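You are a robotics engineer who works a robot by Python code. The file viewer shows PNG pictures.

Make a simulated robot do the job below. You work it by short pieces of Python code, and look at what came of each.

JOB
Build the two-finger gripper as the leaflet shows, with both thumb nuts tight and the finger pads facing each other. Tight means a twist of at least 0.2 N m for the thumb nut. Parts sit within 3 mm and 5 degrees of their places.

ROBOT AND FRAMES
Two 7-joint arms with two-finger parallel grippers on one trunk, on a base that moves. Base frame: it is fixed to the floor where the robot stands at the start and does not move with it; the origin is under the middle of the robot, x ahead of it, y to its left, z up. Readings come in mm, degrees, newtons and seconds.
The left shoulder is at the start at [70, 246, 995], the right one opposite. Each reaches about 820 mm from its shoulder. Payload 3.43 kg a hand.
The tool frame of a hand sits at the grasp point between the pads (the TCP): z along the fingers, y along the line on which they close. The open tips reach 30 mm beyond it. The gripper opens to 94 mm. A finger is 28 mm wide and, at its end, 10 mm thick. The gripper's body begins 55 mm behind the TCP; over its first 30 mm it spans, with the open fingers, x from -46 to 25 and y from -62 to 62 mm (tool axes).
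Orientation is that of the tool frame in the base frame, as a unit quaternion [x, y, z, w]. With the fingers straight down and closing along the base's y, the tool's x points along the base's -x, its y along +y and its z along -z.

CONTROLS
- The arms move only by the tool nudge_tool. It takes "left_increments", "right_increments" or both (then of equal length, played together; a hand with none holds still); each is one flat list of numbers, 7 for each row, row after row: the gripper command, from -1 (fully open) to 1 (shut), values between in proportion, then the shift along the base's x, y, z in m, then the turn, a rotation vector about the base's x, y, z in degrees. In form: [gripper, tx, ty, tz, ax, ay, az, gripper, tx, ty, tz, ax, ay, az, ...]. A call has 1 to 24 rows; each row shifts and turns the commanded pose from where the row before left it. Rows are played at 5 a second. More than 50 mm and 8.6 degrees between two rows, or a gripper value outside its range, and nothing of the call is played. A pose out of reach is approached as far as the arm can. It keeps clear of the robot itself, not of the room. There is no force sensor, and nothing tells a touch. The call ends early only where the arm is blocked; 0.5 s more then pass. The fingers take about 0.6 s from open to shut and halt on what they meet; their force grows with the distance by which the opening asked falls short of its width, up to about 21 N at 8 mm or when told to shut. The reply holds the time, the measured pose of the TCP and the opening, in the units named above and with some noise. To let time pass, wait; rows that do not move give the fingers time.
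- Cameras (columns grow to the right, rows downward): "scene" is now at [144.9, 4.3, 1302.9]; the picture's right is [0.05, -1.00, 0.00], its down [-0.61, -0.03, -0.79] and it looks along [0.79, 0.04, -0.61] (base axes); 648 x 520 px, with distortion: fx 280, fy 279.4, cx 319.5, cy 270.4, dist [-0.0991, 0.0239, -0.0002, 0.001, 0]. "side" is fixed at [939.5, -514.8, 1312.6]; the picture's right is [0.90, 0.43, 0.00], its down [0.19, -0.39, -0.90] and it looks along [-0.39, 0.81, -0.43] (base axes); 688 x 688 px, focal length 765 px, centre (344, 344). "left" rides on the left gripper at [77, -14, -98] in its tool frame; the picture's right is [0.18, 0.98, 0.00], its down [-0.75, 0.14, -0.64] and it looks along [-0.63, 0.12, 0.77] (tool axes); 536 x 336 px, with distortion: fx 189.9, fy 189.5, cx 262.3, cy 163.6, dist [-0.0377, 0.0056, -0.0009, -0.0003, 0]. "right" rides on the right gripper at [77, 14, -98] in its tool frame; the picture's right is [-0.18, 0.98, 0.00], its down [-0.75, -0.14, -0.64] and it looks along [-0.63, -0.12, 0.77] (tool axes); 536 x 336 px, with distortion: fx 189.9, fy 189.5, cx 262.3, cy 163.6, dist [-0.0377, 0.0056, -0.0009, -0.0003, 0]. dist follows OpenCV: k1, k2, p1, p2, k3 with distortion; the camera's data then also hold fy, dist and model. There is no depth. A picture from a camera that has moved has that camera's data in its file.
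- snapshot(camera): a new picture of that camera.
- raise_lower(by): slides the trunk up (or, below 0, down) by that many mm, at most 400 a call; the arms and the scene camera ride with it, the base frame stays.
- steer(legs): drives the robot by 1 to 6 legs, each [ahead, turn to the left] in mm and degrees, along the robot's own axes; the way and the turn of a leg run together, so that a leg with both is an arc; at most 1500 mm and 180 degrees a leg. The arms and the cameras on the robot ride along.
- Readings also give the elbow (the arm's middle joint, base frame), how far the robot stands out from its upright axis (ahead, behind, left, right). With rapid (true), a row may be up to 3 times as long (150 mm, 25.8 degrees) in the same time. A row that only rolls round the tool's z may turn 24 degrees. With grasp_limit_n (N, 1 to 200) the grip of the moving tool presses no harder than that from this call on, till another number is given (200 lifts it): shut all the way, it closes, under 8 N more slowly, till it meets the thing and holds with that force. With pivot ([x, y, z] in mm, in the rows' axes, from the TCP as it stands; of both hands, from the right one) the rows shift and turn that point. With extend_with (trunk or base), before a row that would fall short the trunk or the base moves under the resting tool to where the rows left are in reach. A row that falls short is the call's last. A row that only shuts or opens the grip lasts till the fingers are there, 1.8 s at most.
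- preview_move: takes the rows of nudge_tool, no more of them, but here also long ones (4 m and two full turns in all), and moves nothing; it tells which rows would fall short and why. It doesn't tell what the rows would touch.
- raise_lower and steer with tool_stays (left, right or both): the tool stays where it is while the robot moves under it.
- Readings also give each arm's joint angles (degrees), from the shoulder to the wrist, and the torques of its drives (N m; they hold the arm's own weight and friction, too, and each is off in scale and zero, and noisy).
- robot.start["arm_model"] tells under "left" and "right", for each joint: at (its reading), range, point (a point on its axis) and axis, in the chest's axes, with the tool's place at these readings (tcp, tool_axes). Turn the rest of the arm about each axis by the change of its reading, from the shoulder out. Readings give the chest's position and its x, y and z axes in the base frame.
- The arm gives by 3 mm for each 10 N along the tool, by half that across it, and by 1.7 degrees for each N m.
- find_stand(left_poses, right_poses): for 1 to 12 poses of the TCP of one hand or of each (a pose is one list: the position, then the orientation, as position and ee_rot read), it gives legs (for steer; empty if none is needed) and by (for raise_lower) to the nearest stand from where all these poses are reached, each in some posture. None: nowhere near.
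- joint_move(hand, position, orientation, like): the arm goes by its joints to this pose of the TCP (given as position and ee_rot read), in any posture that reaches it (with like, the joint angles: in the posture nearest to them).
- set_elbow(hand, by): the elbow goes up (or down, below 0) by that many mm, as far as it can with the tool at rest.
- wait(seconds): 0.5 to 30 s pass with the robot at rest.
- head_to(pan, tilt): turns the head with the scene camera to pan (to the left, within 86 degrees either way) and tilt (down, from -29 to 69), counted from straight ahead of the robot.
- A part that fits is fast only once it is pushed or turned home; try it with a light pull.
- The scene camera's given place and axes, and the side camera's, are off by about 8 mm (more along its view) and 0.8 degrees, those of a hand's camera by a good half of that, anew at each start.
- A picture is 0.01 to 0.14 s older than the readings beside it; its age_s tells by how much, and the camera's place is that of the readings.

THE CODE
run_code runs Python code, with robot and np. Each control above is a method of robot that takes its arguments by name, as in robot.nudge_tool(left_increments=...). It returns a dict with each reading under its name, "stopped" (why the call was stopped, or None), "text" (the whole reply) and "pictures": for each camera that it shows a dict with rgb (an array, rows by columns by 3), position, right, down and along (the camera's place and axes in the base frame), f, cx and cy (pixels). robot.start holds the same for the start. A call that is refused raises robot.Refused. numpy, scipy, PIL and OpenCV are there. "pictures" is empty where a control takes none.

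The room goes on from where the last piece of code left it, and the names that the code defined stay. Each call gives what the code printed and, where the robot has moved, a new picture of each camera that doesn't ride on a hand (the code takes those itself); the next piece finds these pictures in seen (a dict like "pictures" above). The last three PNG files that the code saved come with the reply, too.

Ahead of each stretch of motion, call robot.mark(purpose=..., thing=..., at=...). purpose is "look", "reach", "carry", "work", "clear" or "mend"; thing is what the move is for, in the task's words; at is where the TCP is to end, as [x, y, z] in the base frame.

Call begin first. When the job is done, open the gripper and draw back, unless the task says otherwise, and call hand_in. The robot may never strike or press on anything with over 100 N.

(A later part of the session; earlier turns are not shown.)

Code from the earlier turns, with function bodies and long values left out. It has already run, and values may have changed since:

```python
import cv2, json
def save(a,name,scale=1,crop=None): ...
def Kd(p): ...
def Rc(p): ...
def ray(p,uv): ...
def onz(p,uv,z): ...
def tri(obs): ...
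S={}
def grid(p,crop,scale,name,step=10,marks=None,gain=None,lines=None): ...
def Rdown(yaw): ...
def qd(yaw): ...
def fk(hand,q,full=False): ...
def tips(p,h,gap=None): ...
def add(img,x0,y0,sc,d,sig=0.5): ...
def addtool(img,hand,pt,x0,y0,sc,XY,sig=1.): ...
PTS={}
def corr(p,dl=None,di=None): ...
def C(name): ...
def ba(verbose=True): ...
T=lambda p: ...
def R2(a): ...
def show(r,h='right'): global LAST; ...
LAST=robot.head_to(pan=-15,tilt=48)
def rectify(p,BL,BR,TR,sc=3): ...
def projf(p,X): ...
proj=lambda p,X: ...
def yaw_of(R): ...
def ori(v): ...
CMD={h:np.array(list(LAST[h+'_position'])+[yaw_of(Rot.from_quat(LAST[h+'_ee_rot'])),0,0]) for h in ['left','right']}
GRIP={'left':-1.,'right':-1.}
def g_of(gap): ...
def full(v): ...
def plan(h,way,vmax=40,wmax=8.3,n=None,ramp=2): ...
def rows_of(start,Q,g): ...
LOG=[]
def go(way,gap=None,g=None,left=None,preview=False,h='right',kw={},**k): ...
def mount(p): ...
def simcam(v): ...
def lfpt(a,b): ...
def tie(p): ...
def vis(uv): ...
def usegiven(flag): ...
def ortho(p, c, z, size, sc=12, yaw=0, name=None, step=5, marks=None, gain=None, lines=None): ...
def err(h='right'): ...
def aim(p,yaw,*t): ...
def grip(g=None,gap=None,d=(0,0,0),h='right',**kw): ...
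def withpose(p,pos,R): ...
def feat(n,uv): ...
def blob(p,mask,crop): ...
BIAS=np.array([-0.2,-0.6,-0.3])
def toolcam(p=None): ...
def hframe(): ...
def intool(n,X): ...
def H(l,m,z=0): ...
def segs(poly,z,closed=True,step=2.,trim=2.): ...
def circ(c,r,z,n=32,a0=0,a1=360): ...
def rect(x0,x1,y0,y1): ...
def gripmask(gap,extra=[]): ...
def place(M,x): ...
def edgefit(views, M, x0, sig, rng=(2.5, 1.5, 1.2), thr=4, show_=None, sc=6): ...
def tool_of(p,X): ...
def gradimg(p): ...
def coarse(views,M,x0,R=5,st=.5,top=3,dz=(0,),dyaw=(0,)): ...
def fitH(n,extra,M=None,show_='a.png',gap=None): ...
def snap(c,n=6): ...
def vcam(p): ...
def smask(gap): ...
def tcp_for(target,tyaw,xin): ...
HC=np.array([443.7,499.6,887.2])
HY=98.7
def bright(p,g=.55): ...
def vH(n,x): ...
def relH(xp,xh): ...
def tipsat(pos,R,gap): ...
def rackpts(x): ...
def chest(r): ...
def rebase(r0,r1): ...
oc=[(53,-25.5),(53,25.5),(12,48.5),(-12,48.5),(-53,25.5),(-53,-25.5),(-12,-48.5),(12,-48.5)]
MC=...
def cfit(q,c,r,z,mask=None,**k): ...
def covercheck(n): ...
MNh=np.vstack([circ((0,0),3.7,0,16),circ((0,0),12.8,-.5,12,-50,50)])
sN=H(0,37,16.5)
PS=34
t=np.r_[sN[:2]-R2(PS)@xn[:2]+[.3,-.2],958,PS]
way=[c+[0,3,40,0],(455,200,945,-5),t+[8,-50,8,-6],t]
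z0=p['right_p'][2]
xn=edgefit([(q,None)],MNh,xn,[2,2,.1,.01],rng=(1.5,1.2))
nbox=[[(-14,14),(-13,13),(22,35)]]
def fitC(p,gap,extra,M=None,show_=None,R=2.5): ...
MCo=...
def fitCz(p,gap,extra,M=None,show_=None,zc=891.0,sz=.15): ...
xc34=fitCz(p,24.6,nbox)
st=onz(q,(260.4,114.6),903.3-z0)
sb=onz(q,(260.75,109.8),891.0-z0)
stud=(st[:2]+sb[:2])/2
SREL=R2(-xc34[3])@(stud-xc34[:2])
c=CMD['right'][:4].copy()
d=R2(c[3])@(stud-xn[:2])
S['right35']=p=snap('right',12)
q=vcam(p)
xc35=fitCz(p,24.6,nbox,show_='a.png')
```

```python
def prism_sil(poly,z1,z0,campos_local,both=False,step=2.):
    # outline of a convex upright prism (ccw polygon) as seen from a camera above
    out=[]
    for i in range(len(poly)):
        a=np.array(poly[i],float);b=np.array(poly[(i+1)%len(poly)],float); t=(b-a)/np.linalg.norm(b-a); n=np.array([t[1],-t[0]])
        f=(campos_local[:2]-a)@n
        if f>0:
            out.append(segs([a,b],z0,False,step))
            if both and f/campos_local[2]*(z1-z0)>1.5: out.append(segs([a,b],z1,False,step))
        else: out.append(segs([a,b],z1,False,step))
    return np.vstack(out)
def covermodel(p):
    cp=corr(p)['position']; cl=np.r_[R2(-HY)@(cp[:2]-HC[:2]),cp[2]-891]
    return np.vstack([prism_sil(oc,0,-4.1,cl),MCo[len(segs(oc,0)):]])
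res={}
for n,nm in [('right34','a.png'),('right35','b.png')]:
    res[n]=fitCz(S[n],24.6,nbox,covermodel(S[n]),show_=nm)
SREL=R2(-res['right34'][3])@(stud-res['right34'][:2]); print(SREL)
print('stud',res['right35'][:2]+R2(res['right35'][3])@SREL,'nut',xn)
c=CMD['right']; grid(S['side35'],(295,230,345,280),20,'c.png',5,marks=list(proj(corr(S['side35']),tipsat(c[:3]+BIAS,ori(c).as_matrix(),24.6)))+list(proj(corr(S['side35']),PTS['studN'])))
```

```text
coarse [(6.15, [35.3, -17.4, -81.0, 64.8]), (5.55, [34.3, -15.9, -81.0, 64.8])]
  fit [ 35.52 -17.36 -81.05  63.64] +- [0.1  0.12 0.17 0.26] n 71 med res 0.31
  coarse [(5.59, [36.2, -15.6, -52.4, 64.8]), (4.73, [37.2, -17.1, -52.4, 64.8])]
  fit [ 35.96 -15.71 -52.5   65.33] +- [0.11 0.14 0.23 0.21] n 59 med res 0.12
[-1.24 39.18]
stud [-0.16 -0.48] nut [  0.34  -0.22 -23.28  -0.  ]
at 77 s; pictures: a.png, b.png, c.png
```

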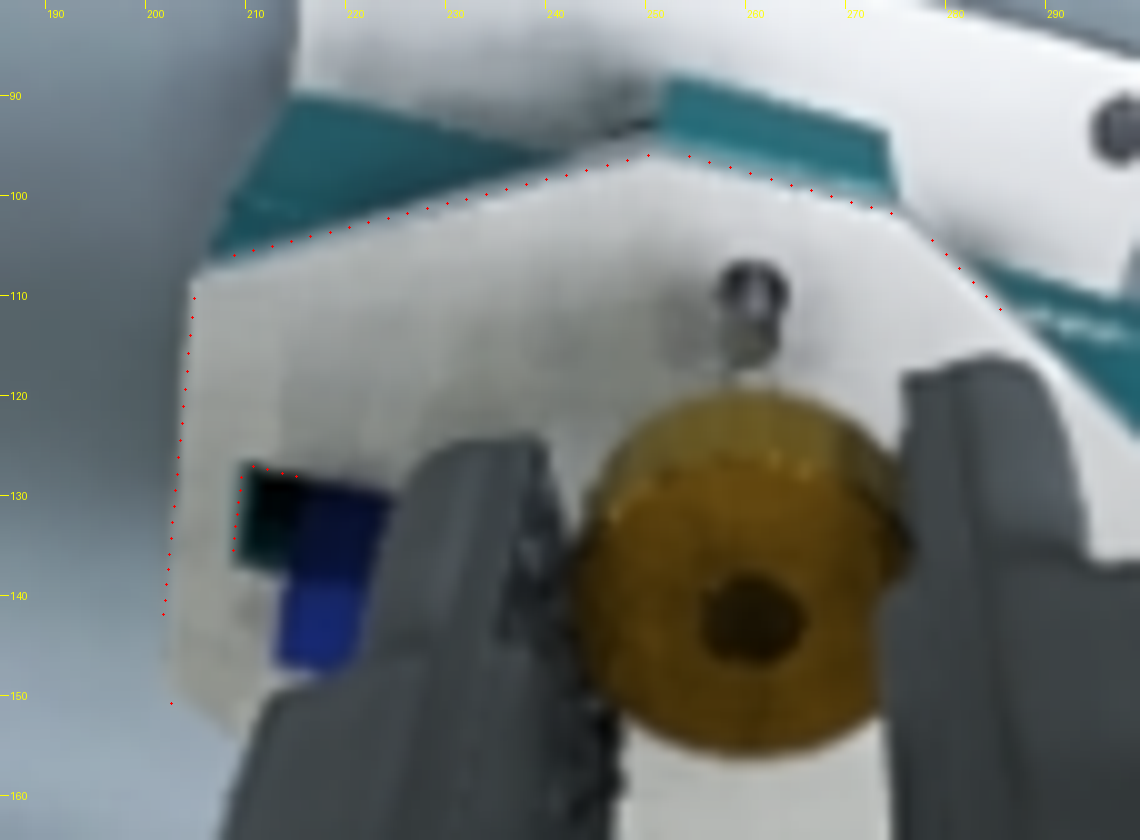

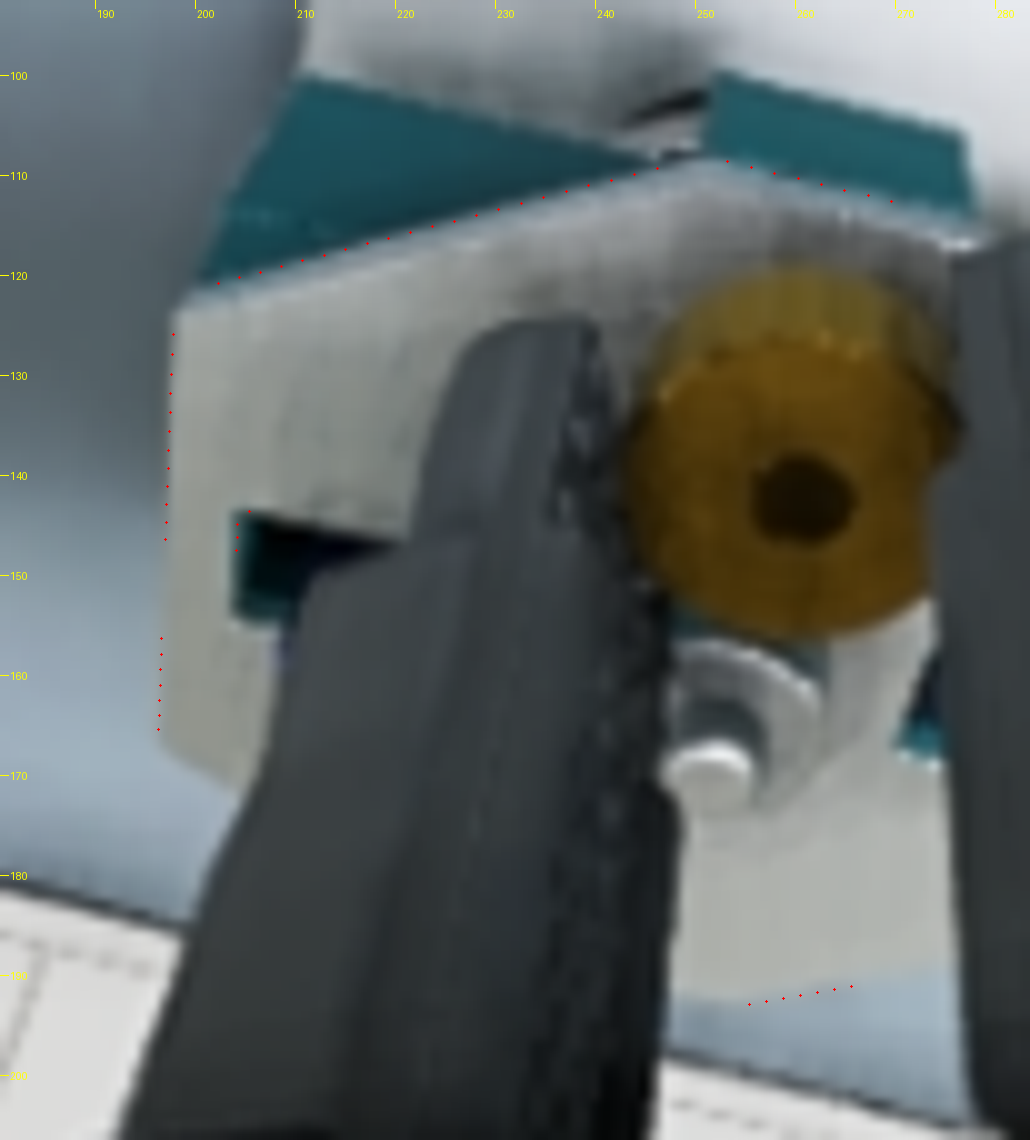

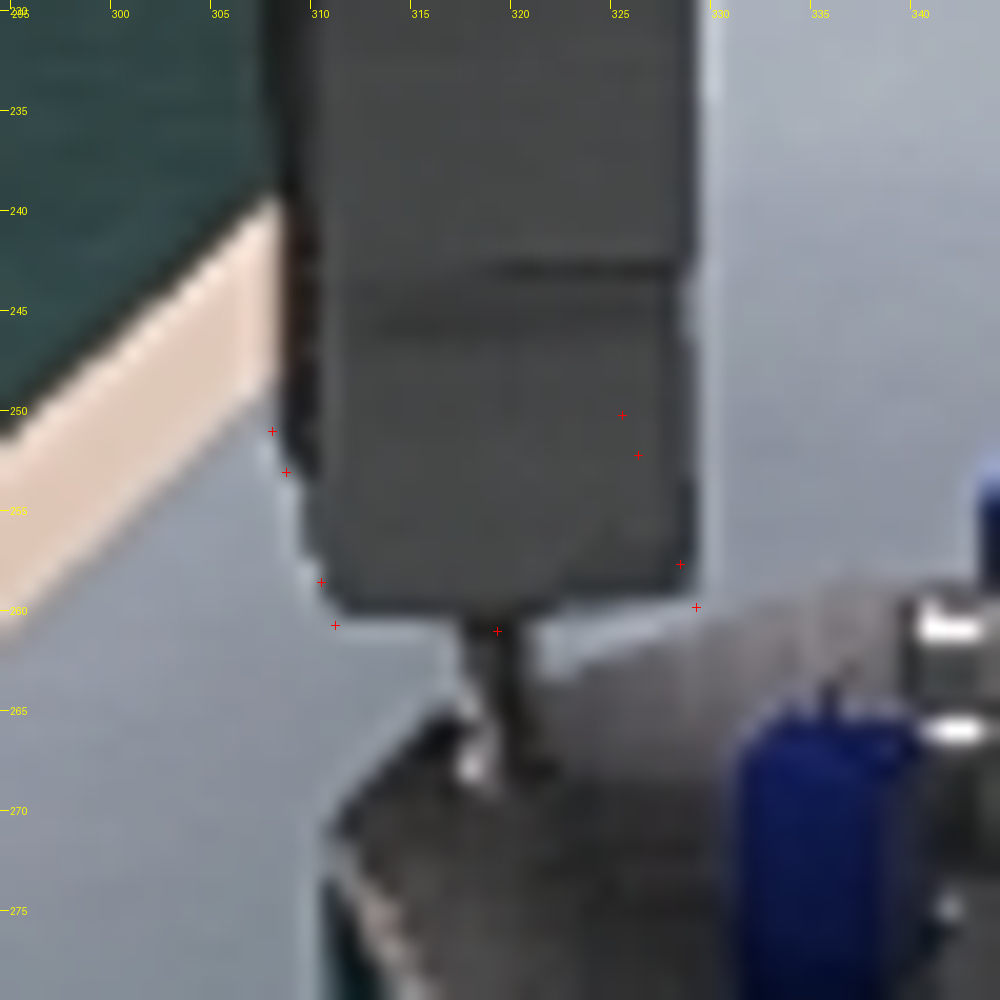

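```python
def track(ref,cur,crop):
    x0,y0,x1,y1=crop; g=lambda p:cv2.cvtColor(p['rgb'],cv2.COLOR_RGB2GRAY).astype(np.float32)
    A=g(ref)[y0:y1,x0:x1];B=g(cur); m=cv2.matchTemplate(B[y0-25:y1+25,x0-10:x1+10],A,cv2.TM_CCOEFF_NORMED); j,i=np.unravel_index(m.argmax(),m.shape)
    W=np.array([[1,0,x0-10+i],[0,1,y0-25+j]],np.float32); cc,W=cv2.findTransformECC(A,B,W,cv2.MOTION_TRANSLATION,(3,100,1e-6),None,1)
    return W[:,2]-[x0,y0],cc
def sink(ref,cur,crop):
    (du,dv),cc=track(S[ref],S[cur],crop); sd=corr(S[ref]); P_=S[ref]['cmd'][:3]+[0,0,150]
    k=(proj(sd,P_-[0,0,1])-proj(sd,P_))[0]; dz=-dv/k[1]; print('  wrist dz',round(dz,2),'du mm',round((du+dz*k[0])*1.45,2),'cc',round(cc,3),'cmd dz',round(S[cur]['cmd'][2]-S[ref]['cmd'][2],2)); return dz
WC=(292,85,356,152)
c=CMD['right'][:4].copy()
go([c+[0,0,-5,0]],vmax=2.5)
S['side36']=snap('side',3); sink('side35','side36',WC)
S['right36']=p=snap('right',8); edgefit([(vcam(p),None)],MNh,xn,[2,2,.1,.01],rng=(1.5,1.2))
grid(p,(190,80,330,200),8,'a.png'); grid(S['side36'],(270,60,390,320),4,'b.png',20)
```

```text
t 78.5 stop None | p [407.6, 493.9, 937.3] yaw,tilt [33.83  0.11 -0.03] gap 24.6 
 q [116.0, -17.0, 73.6, 64.1, 93.8, 97.2, -153.0] tq [12.81, 6.84, 7.93, -2.34, 0.11, 0.32, 0.09] elbow [385.9, 161.0, 1162.8] chest [44.4, 204.3, 1053.6] base [39.6, 206.8, 15.9]
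 cmd [407.18 492.8  938.7   34.     0.     0.  ] meas-cmd [ 0.42  1.1  -1.4 ]
  wrist dz -6.23 du mm 0.61 cc 0.951 cmd dz -5.0
  fit [  0.32  -0.19 -23.28  -0.  ] +- [0.13 0.13 0.1  0.01] n 28 med res 0.12
at 79 s; pictures: scene, side, a.png, b.png
```

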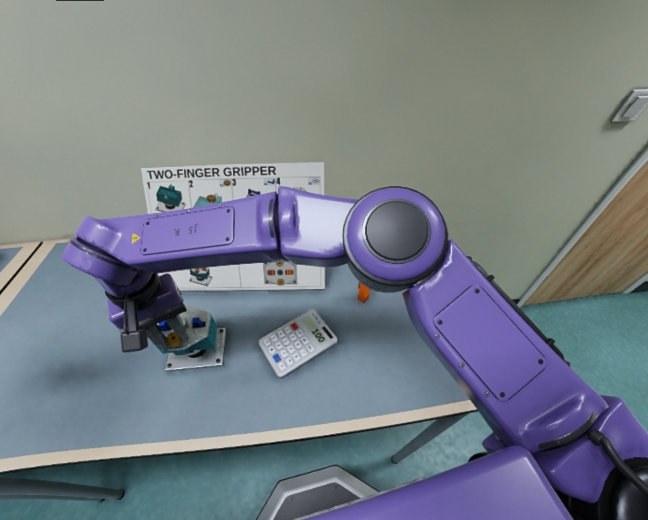

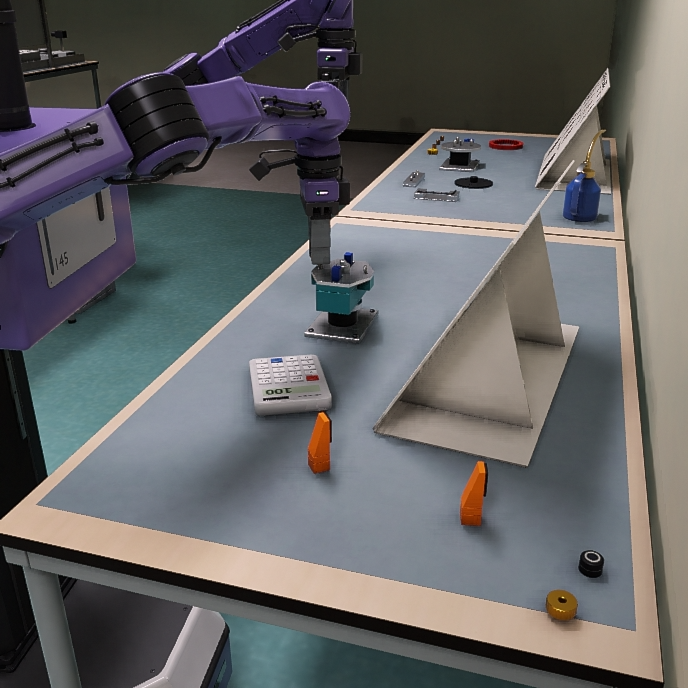

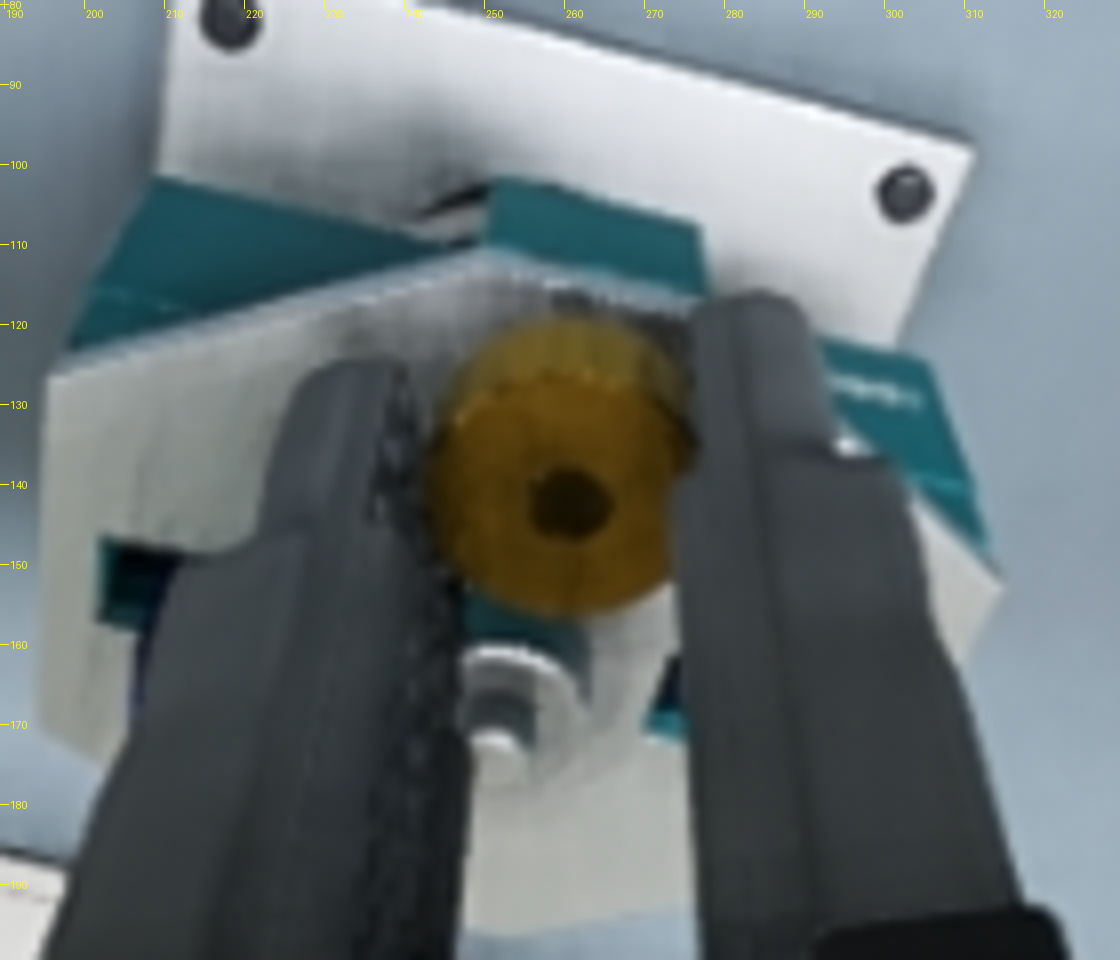

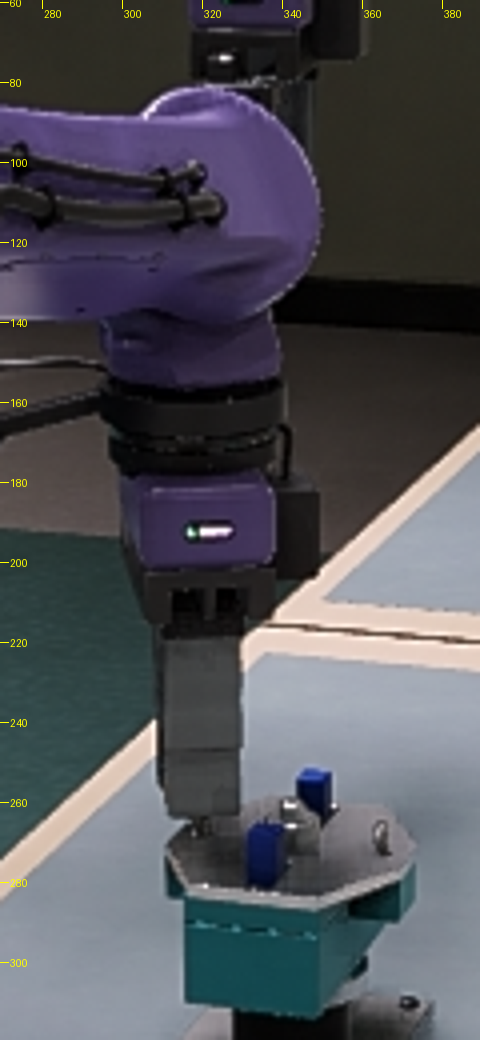

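```python
WC=(304,138,336,164)
sink('side35','side36',(304,134,336,160))
c=CMD['right'][:4].copy()
go([c+[0,0,-4,0]],vmax=2.5)
S['side37']=snap('side',3); sink('side36','side37',WC); sink('side36','side37',(305,182,336,215))
S['right37']=p=snap('right',8); edgefit([(vcam(p),None)],MNh,xn,[2,2,.1,.01],rng=(1.5,1.2))
grid(p,(190,80,330,200),8,'a.png'); grid(S['side37'],(295,230,385,320),10,'b.png',10)
```

```text
wrist dz -6.3 du mm 0.69 cc 0.928 cmd dz -5.0
t 79.4 stop None | p [407.1, 494.0, 934.6] yaw,tilt [33.83  0.11 -0.03] gap 24.6 
 q [115.6, -16.9, 73.4, 64.3, 93.6, 96.7, -152.7] tq [12.54, 6.02, 6.82, -2.59, 0.1, 0.43, 0.06] elbow [386.9, 159.6, 1164.7] chest [45.1, 204.5, 1054.6] base [39.6, 206.8, 15.9]
 cmd [407.18 492.8  934.7   34.     0.     0.  ] meas-cmd [-0.08  1.2  -0.1 ]
  wrist dz -3.28 du mm 0.71 cc 0.951 cmd dz -4.0
  wrist dz -3.23 du mm 0.48 cc 0.937 cmd dz -4.0
  fit [  0.35  -0.16 -23.28   0.  ] +- [0.13 0.14 0.1  0.01] n 28 med res 0.15
at 79 s; pictures: scene, side, a.png, b.png
```

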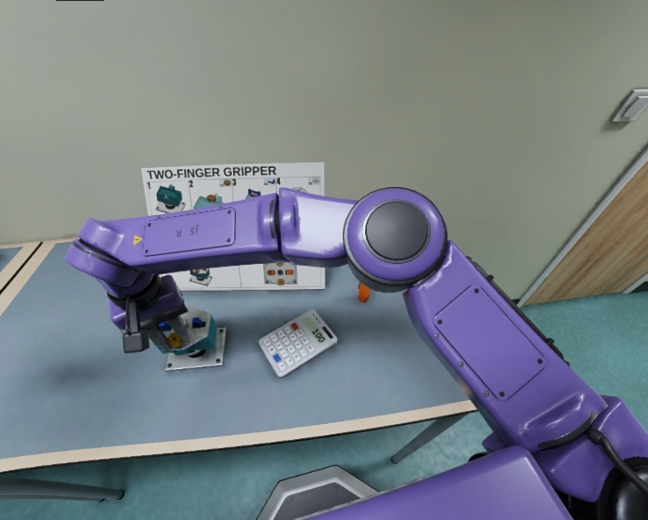

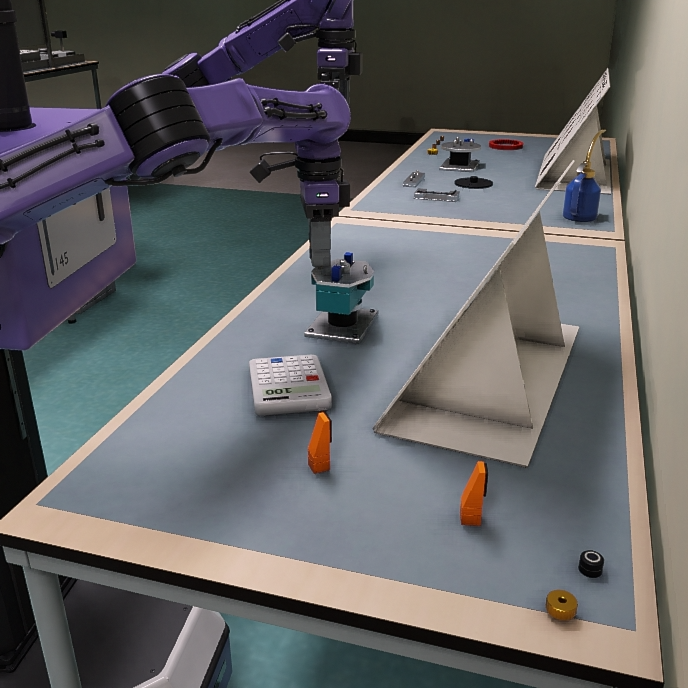

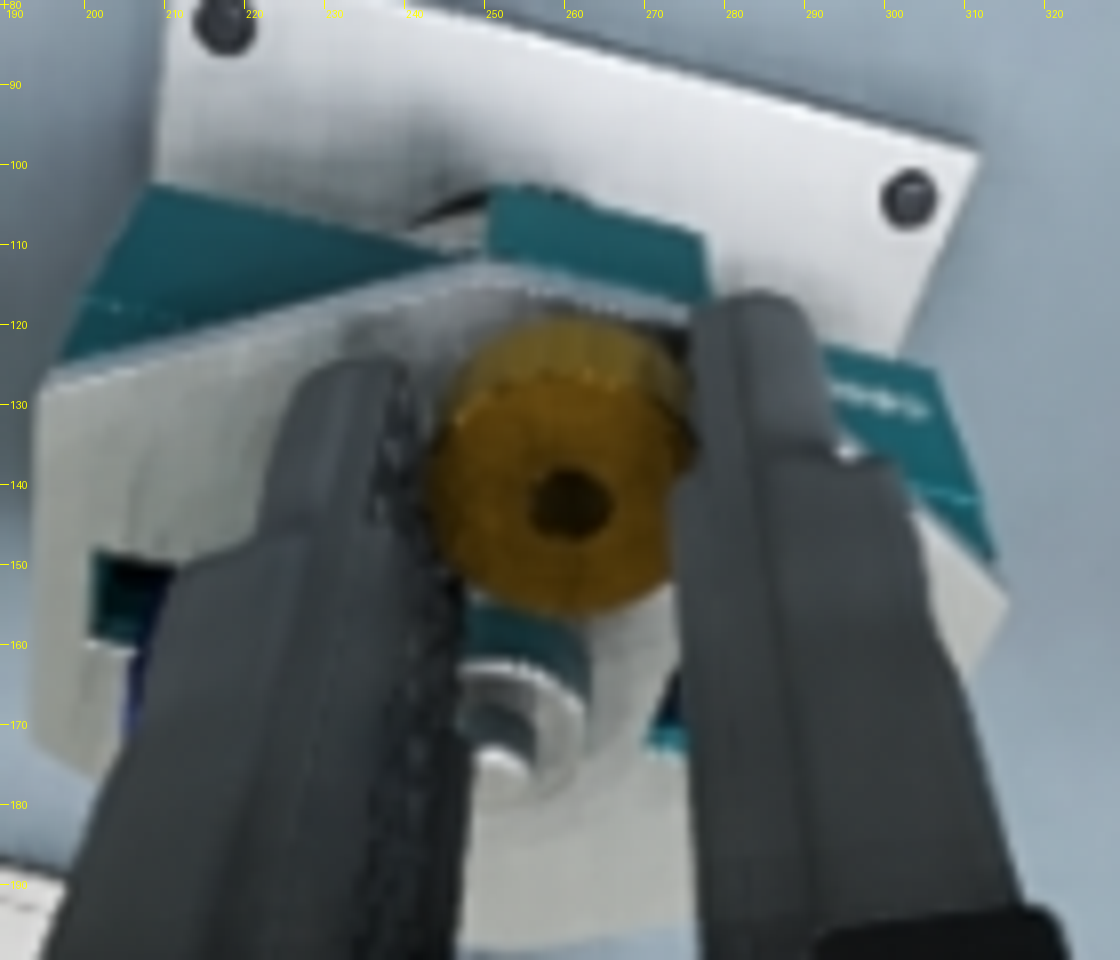

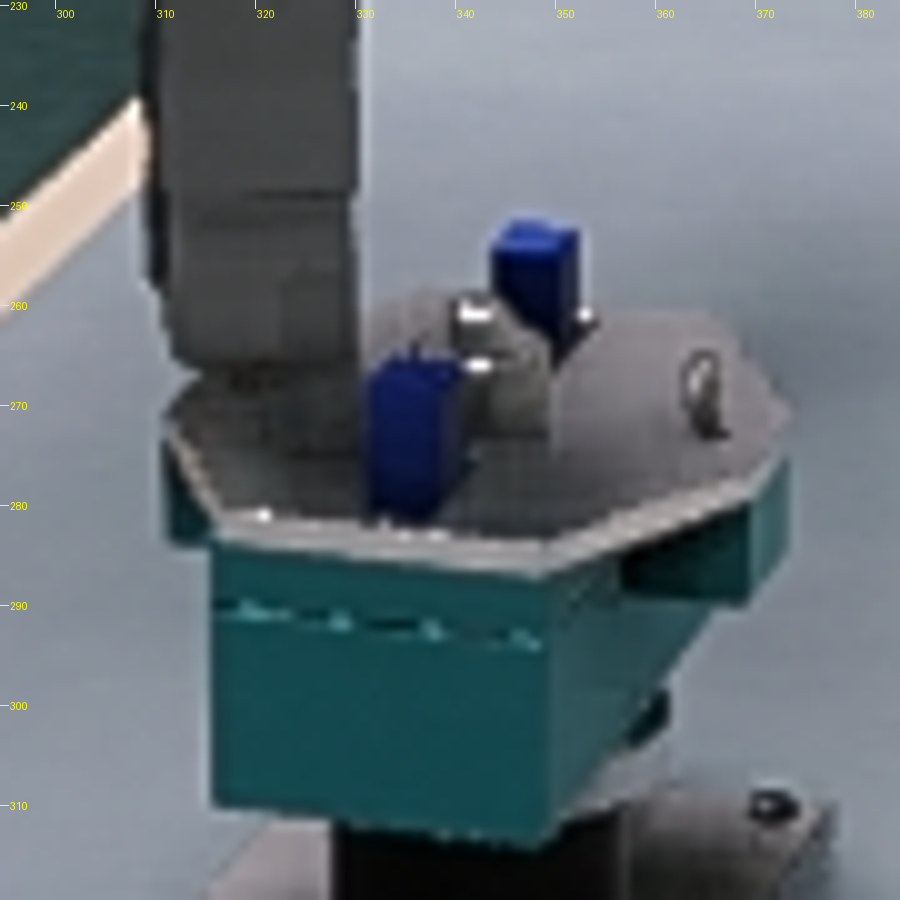

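```python
robot.mark(purpose='work',thing='first thumb nut',at=[407,494,930])
c=CMD['right'][:4].copy()
go([c+[0,0,-2,0]],vmax=4)
S['side38']=snap('side',3); sink('side36','side38',WC); sink('side36','side38',(305,182,336,215))
S['right38']=p=snap('right',8); edgefit([(vcam(p),None)],MNh,xn,[2,2,.1,.01],rng=(1.5,1.2))
```

```text
t 80.1 stop None | p [406.4, 493.4, 934.6] yaw,tilt [33.83  0.18  0.19] gap 24.6 
 q [115.5, -16.8, 73.5, 64.5, 93.5, 96.5, -152.5] tq [11.98, 5.68, 6.35, -1.09, 0.29, 1.19, 0.09] elbow [386.6, 160.7, 1162.7] chest [45.1, 204.6, 1054.7] base [39.6, 206.8, 15.9]
 cmd [407.18 492.8  932.7   34.     0.     0.  ] meas-cmd [-0.78  0.6   1.9 ]
  wrist dz -4.34 du mm 0.2 cc 0.987 cmd dz -6.0
  wrist dz -4.15 du mm 0.36 cc 0.969 cmd dz -6.0
  fit [  0.28   0.05 -23.28  -0.  ] +- [0.12 0.13 0.1  0.01] n 26 med res 0.13
at 80 s; pictures: scene, side
```

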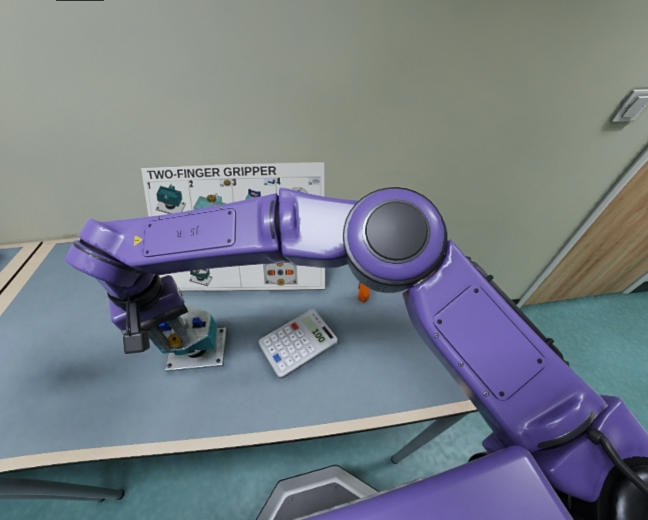

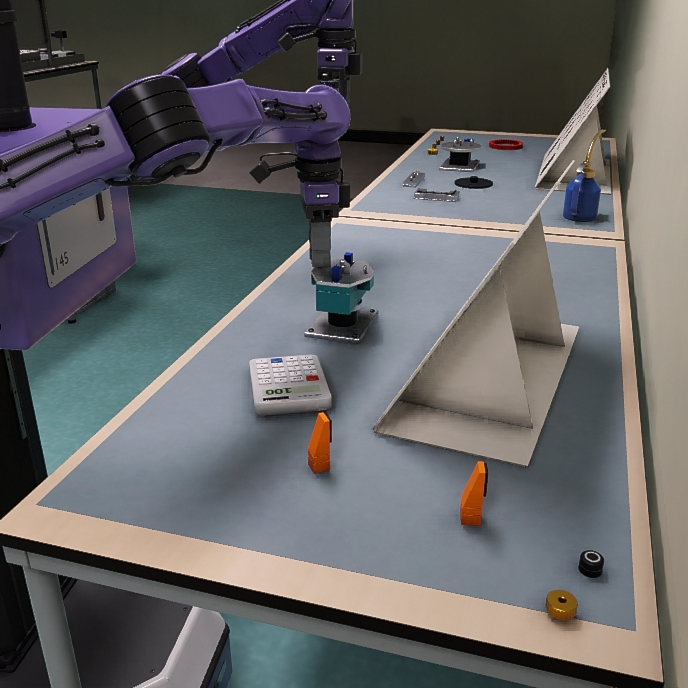

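```python
def roll(deg,step=22,g=None,pre=None,**kw):
    n=int(np.ceil(abs(deg)/step)); G=GRIP['right'] if g is None else g
    rows=[]
    if pre is not None: rows+=[G]+[float(v)/1000 for v in pre]+[0,0,0]; CMD['right'][:3]+=pre
    rows+=[G,0,0,0,0,0,float(deg)/n]*n
    r=robot.nudge_tool(right_increments=rows,**kw); CMD['right'][3]+=deg; GRIP['right']=G
    if r['stopped']: print('STOPPED',r['text'])
    show(r); print(' cmd',CMD['right'],'meas-cmd',err()); LOG.append((CMD['right'].copy(),{k:v for k,v in r.items() if k not in('pictures','text')})); return r
roll(-66)
S['side39']=snap('side',3); sink('side36','side39',WC)
S['right39']=p=snap('right',8); edgefit([(vcam(p),None)],MNh,xn,[2,2,.1,.01],rng=(1.5,1.2))
grid(p,(190,80,330,200),8,'a.png'); grid(S['side39'],(295,230,385,320),10,'b.png',10)
```

```text
t 81.2 stop None | p [406.3, 493.1, 934.4] yaw,tilt [-32.05  -0.17   0.19] gap 24.6 
 q [116.1, -17.1, 72.5, 64.6, 94.9, 95.6, -86.3] tq [11.42, 4.86, 6.61, -1.54, 0.41, 0.98, 0.13] elbow [386.8, 156.8, 1167.0] chest [45.3, 205.0, 1055.4] base [39.6, 206.8, 15.9]
 cmd [407.18 492.8  932.7  -32.     0.     0.  ] meas-cmd [-0.88  0.3   1.7 ]
  wrist dz -4.39 du mm 0.34 cc 0.971 cmd dz -6.0
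  fit [  0.34  -0.05 -23.27  -0.  ] +- [0.12 0.15 0.1  0.01] n 24 med res 0.18
at 81 s; pictures: scene, side, a.png, b.png
```

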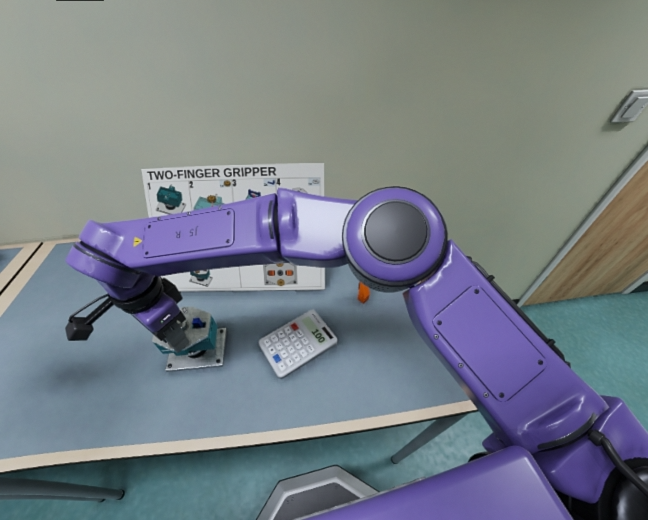

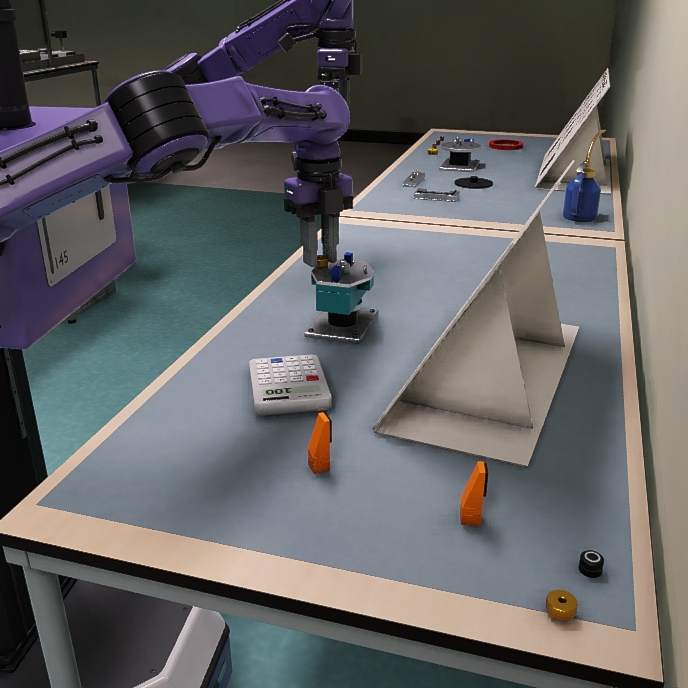

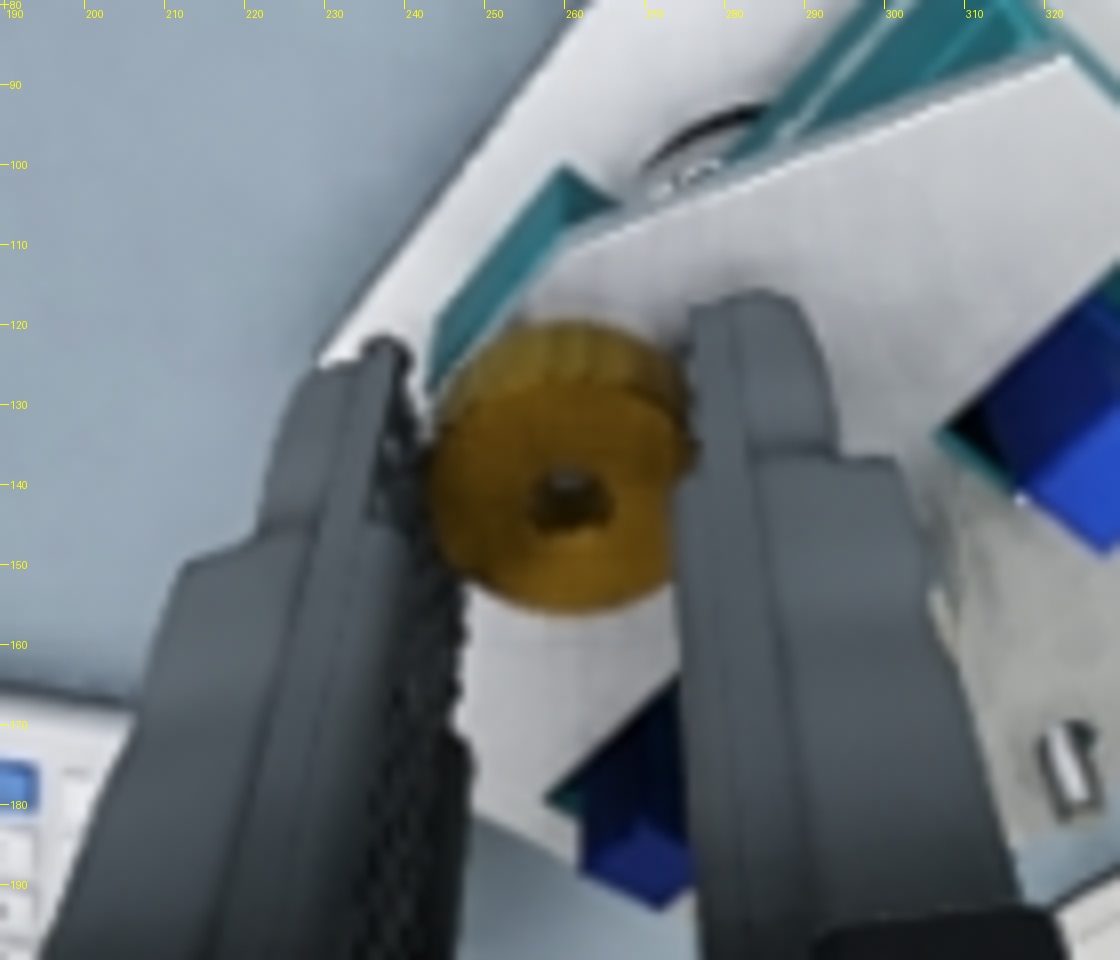

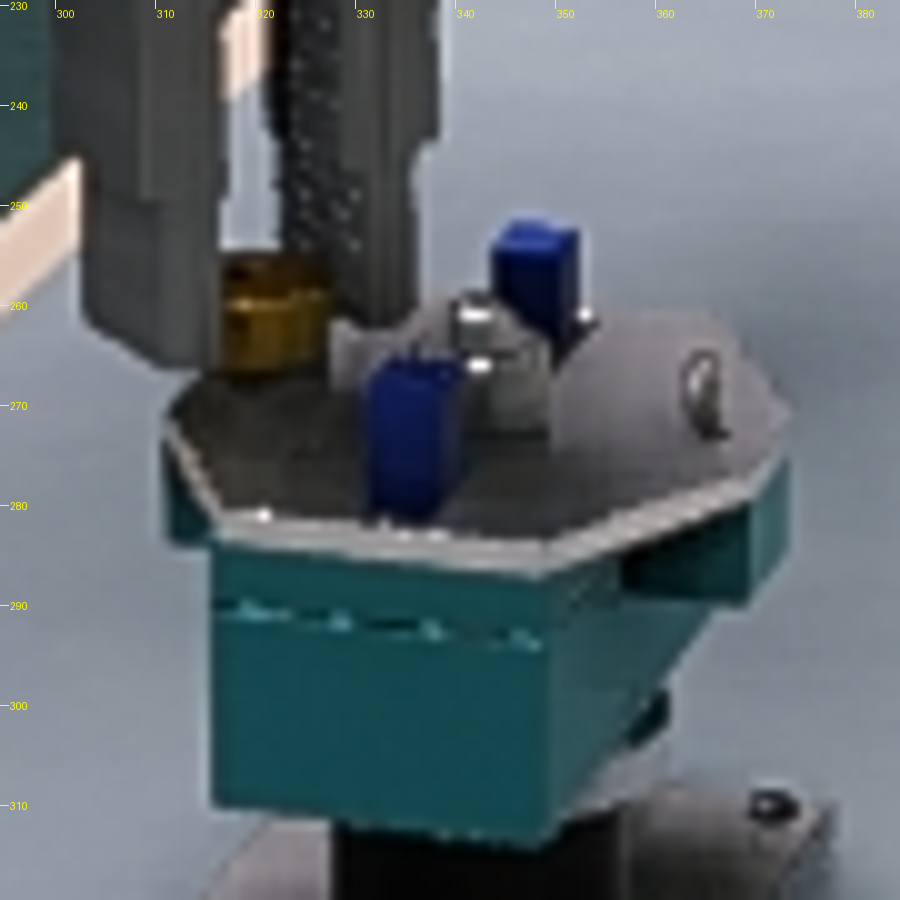

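```python
def force(tq,tq0,r=None):
    r=LAST if r is None else r
    P_,R_,pts,axs=fk('right',r['right_joint angles'],True); A=np.array(r['chest axes']).T
    tip=P_+R_@[0,0,30]; J=np.array([np.cross(a,(tip-p)/1000) for a,p in zip(axs,pts)])@A.T
    w=1/np.array([.4,.7,.4,.3,.06,.09,1e3]); F=np.linalg.lstsq(J*w[:,None],(np.array(tq)-tq0)*w,rcond=None)[0]; return F
T0=np.mean([LOG[-5][1]['right_joint torques'],LOG[-4][1]['right_joint torques']],0); print(T0)
for c,r in LOG[-3:]: print('force by hand',force(r['right_joint torques'],T0,r))
roll(-242)
S['side40']=snap('side',3); sink('side36','side40',WC); print(force(LAST['right_joint torques'],T0))
S['right40']=p=snap('right',8); edgefit([(vcam(p),None)],MNh,xn,[2,2,.1,.01],rng=(1.5,1.2))
grid(p,(190,80,330,200),8,'a.png'); grid(S['side40'],(295,230,385,320),10,'b.png',10)
```

```text
[13.1   6.95  7.94 -2.46  0.08  0.2   0.11]
force by hand [ 0.05 -1.32 -1.41]
force by hand [-0.96 -5.31 -2.64]
force by hand [-1.46 -3.62 -3.15]
t 84.0 stop None | p [406.7, 494.2, 933.0] yaw,tilt [85.87 -0.08 -0.08] gap 24.7 
 q [121.5, -19.3, 66.2, 64.2, 105.9, 91.0, 154.5] tq [12.95, 8.12, 5.99, -2.6, 0.14, 0.61, 0.08] elbow [367.6, 167.9, 1184.5] chest [45.2, 203.7, 1054.3] base [39.6, 206.8, 15.9]
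 cmd [ 407.18  492.8   932.7  -274.      0.      0.  ] meas-cmd [-0.48  1.4   0.3 ]
  wrist dz -4.58 du mm 0.81 cc 0.898 cmd dz -6.0
[ 0.05 -2.73 -0.1 ]
  fit [  0.26  -0.31 -23.27  -0.  ] +- [0.12 0.13 0.1  0.01] n 26 med res 0.12
at 84 s; pictures: scene, side, a.png, b.png
```

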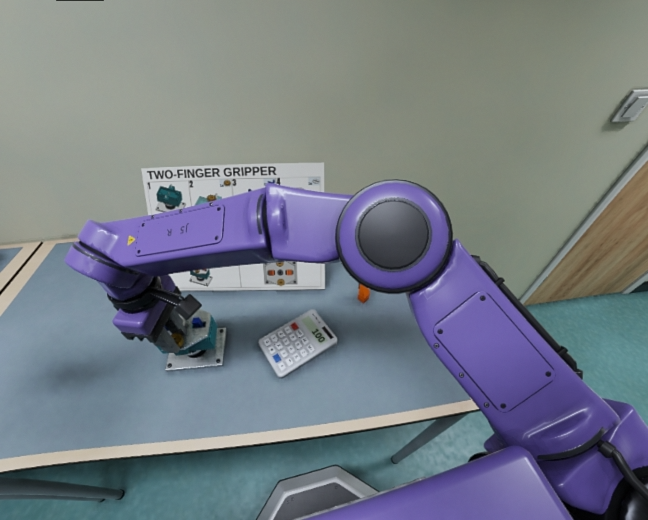

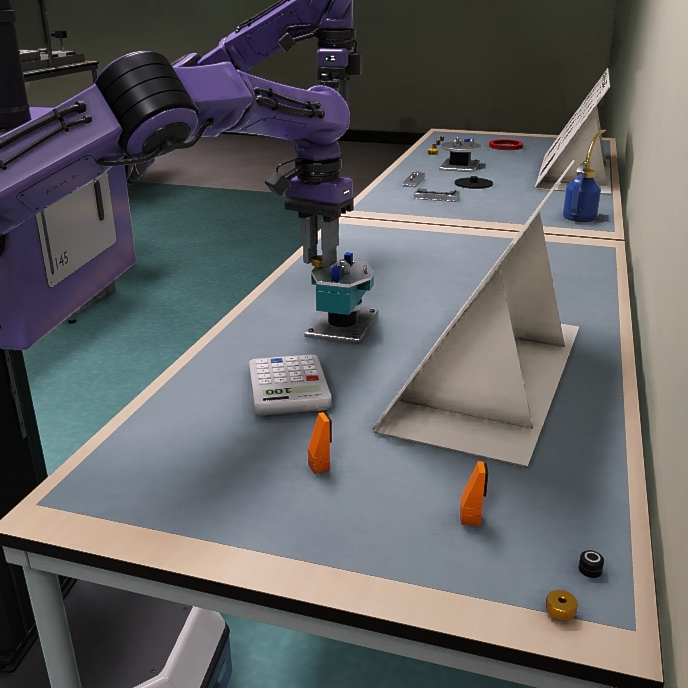

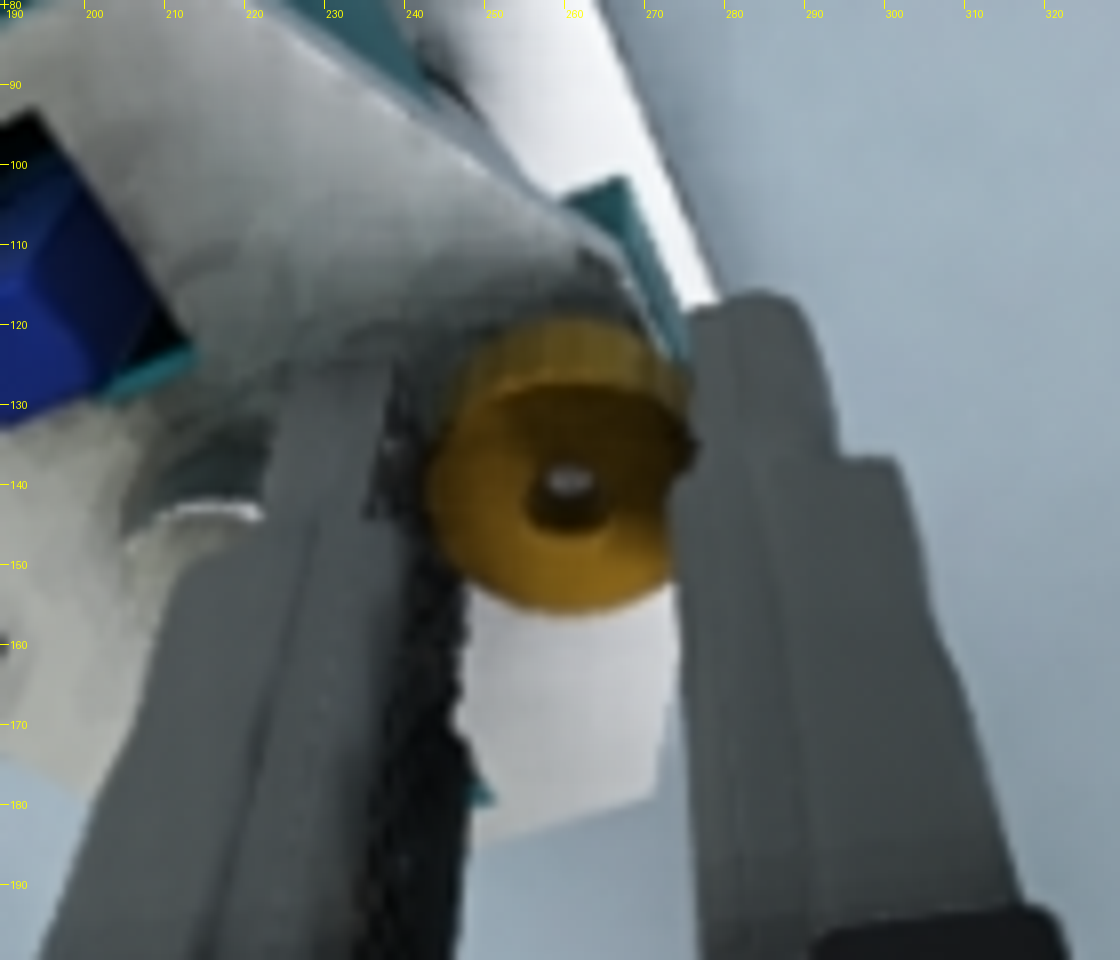

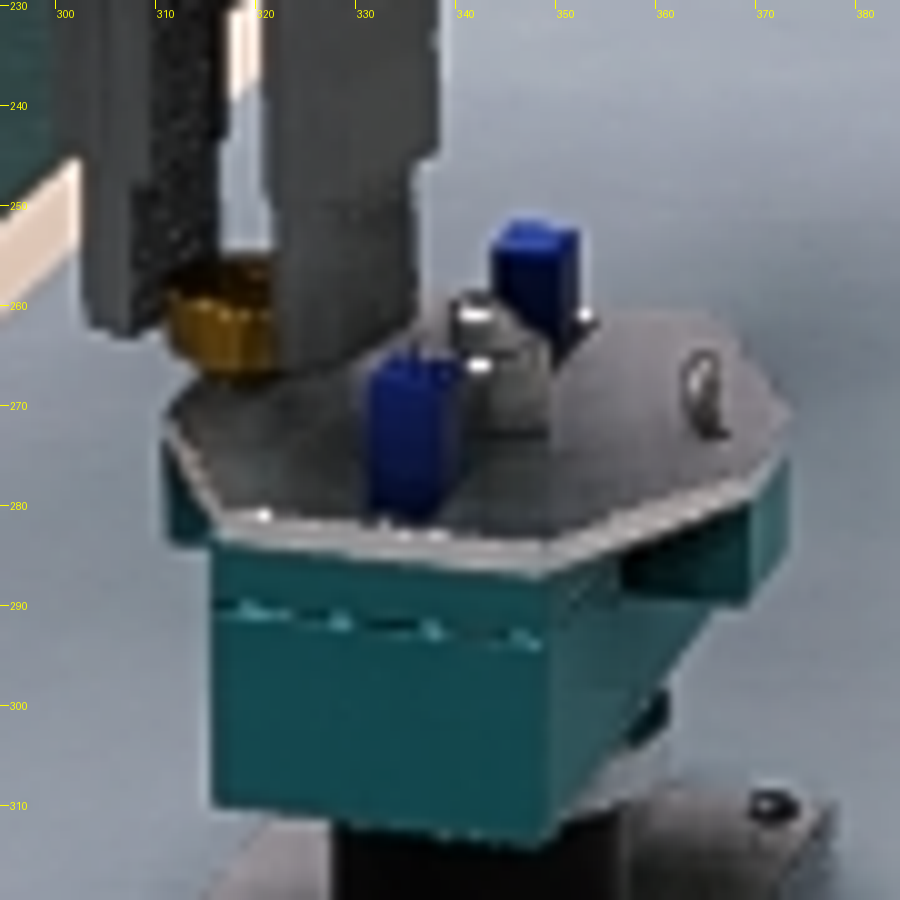

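```python
def stroke_back(gap=30,d=(0,0,0),deg=308):
    G=g_of(gap); n=int(np.ceil(deg/23.8)); rows=[G,0,0,0,0,0,0]
    if np.any(d): rows+=[G]+[float(v)/1000 for v in d]+[0,0,0]
    rows+=[G,0,0,0,0,0,deg/n]*n
    r=robot.nudge_tool(right_increments=rows); CMD['right'][:3]+=d; CMD['right'][3]+=deg; GRIP['right']=G
    if r['stopped']: print('STOPPED',r['text'])
    show(r); LOG.append((CMD['right'].copy(),{k:v for k,v in r.items() if k not in('pictures','text')})); return r
def stroke_fwd(deg=308,step=23.8):
    n=int(np.ceil(deg/step)); rows=[1,0,0,0,0,0,0]+[1,0,0,0,0,0,-deg/n]*n
    r=robot.nudge_tool(right_increments=rows); CMD['right'][3]-=deg; GRIP['right']=1.
    if r['stopped']: print('STOPPED',r['text'])
    show(r); print(' cmd',CMD['right'],'meas-cmd',err()); LOG.append((CMD['right'].copy(),{k:v for k,v in r.items() if k not in('pictures','text')})); return r
stroke_back(d=(-.1,.6,.8))
S['right41']=p=snap('right',12); S['side41']=snap('side',3); sink('side36','side41',WC)
xn1=edgefit([(vcam(p),None)],MNh,xn,[2,2,.01,.01],rng=(1.5,1.2))
xc41=fitCz(p,30,nbox,covermodel(p),sz=2)
grid(p,(190,80,330,200),8,'a.png')
```

```text
t 87.5 stop None | p [406.3, 494.5, 932.7] yaw,tilt [34.08 -0.08  0.14] gap 29.7 
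 q [114.8, -16.9, 74.0, 64.3, 92.4, 96.9, -152.4] tq [13.35, 5.32, 7.75, -2.94, 0.05, 0.22, -0.01] elbow [388.4, 158.7, 1159.8] chest [45.3, 203.5, 1054.5] base [39.6, 206.8, 15.9]
  wrist dz -5.22 du mm -0.35 cc 0.945 cmd dz -5.2
  fit [  0.73  -0.9  -23.28  -0.  ] +- [0.1  0.12 0.01 0.01] n 28 med res 0.12
  coarse [(5.26, [35.2, -16.8, -42.1, 64.7]), (4.46, [35.7, -12.8, -42.1, 64.7])]
  fit [ 35.2  -16.94 -41.83  65.03] +- [0.2  0.24 0.36 0.22] n 52 med res 0.06
at 88 s; pictures: scene, side, a.png
```

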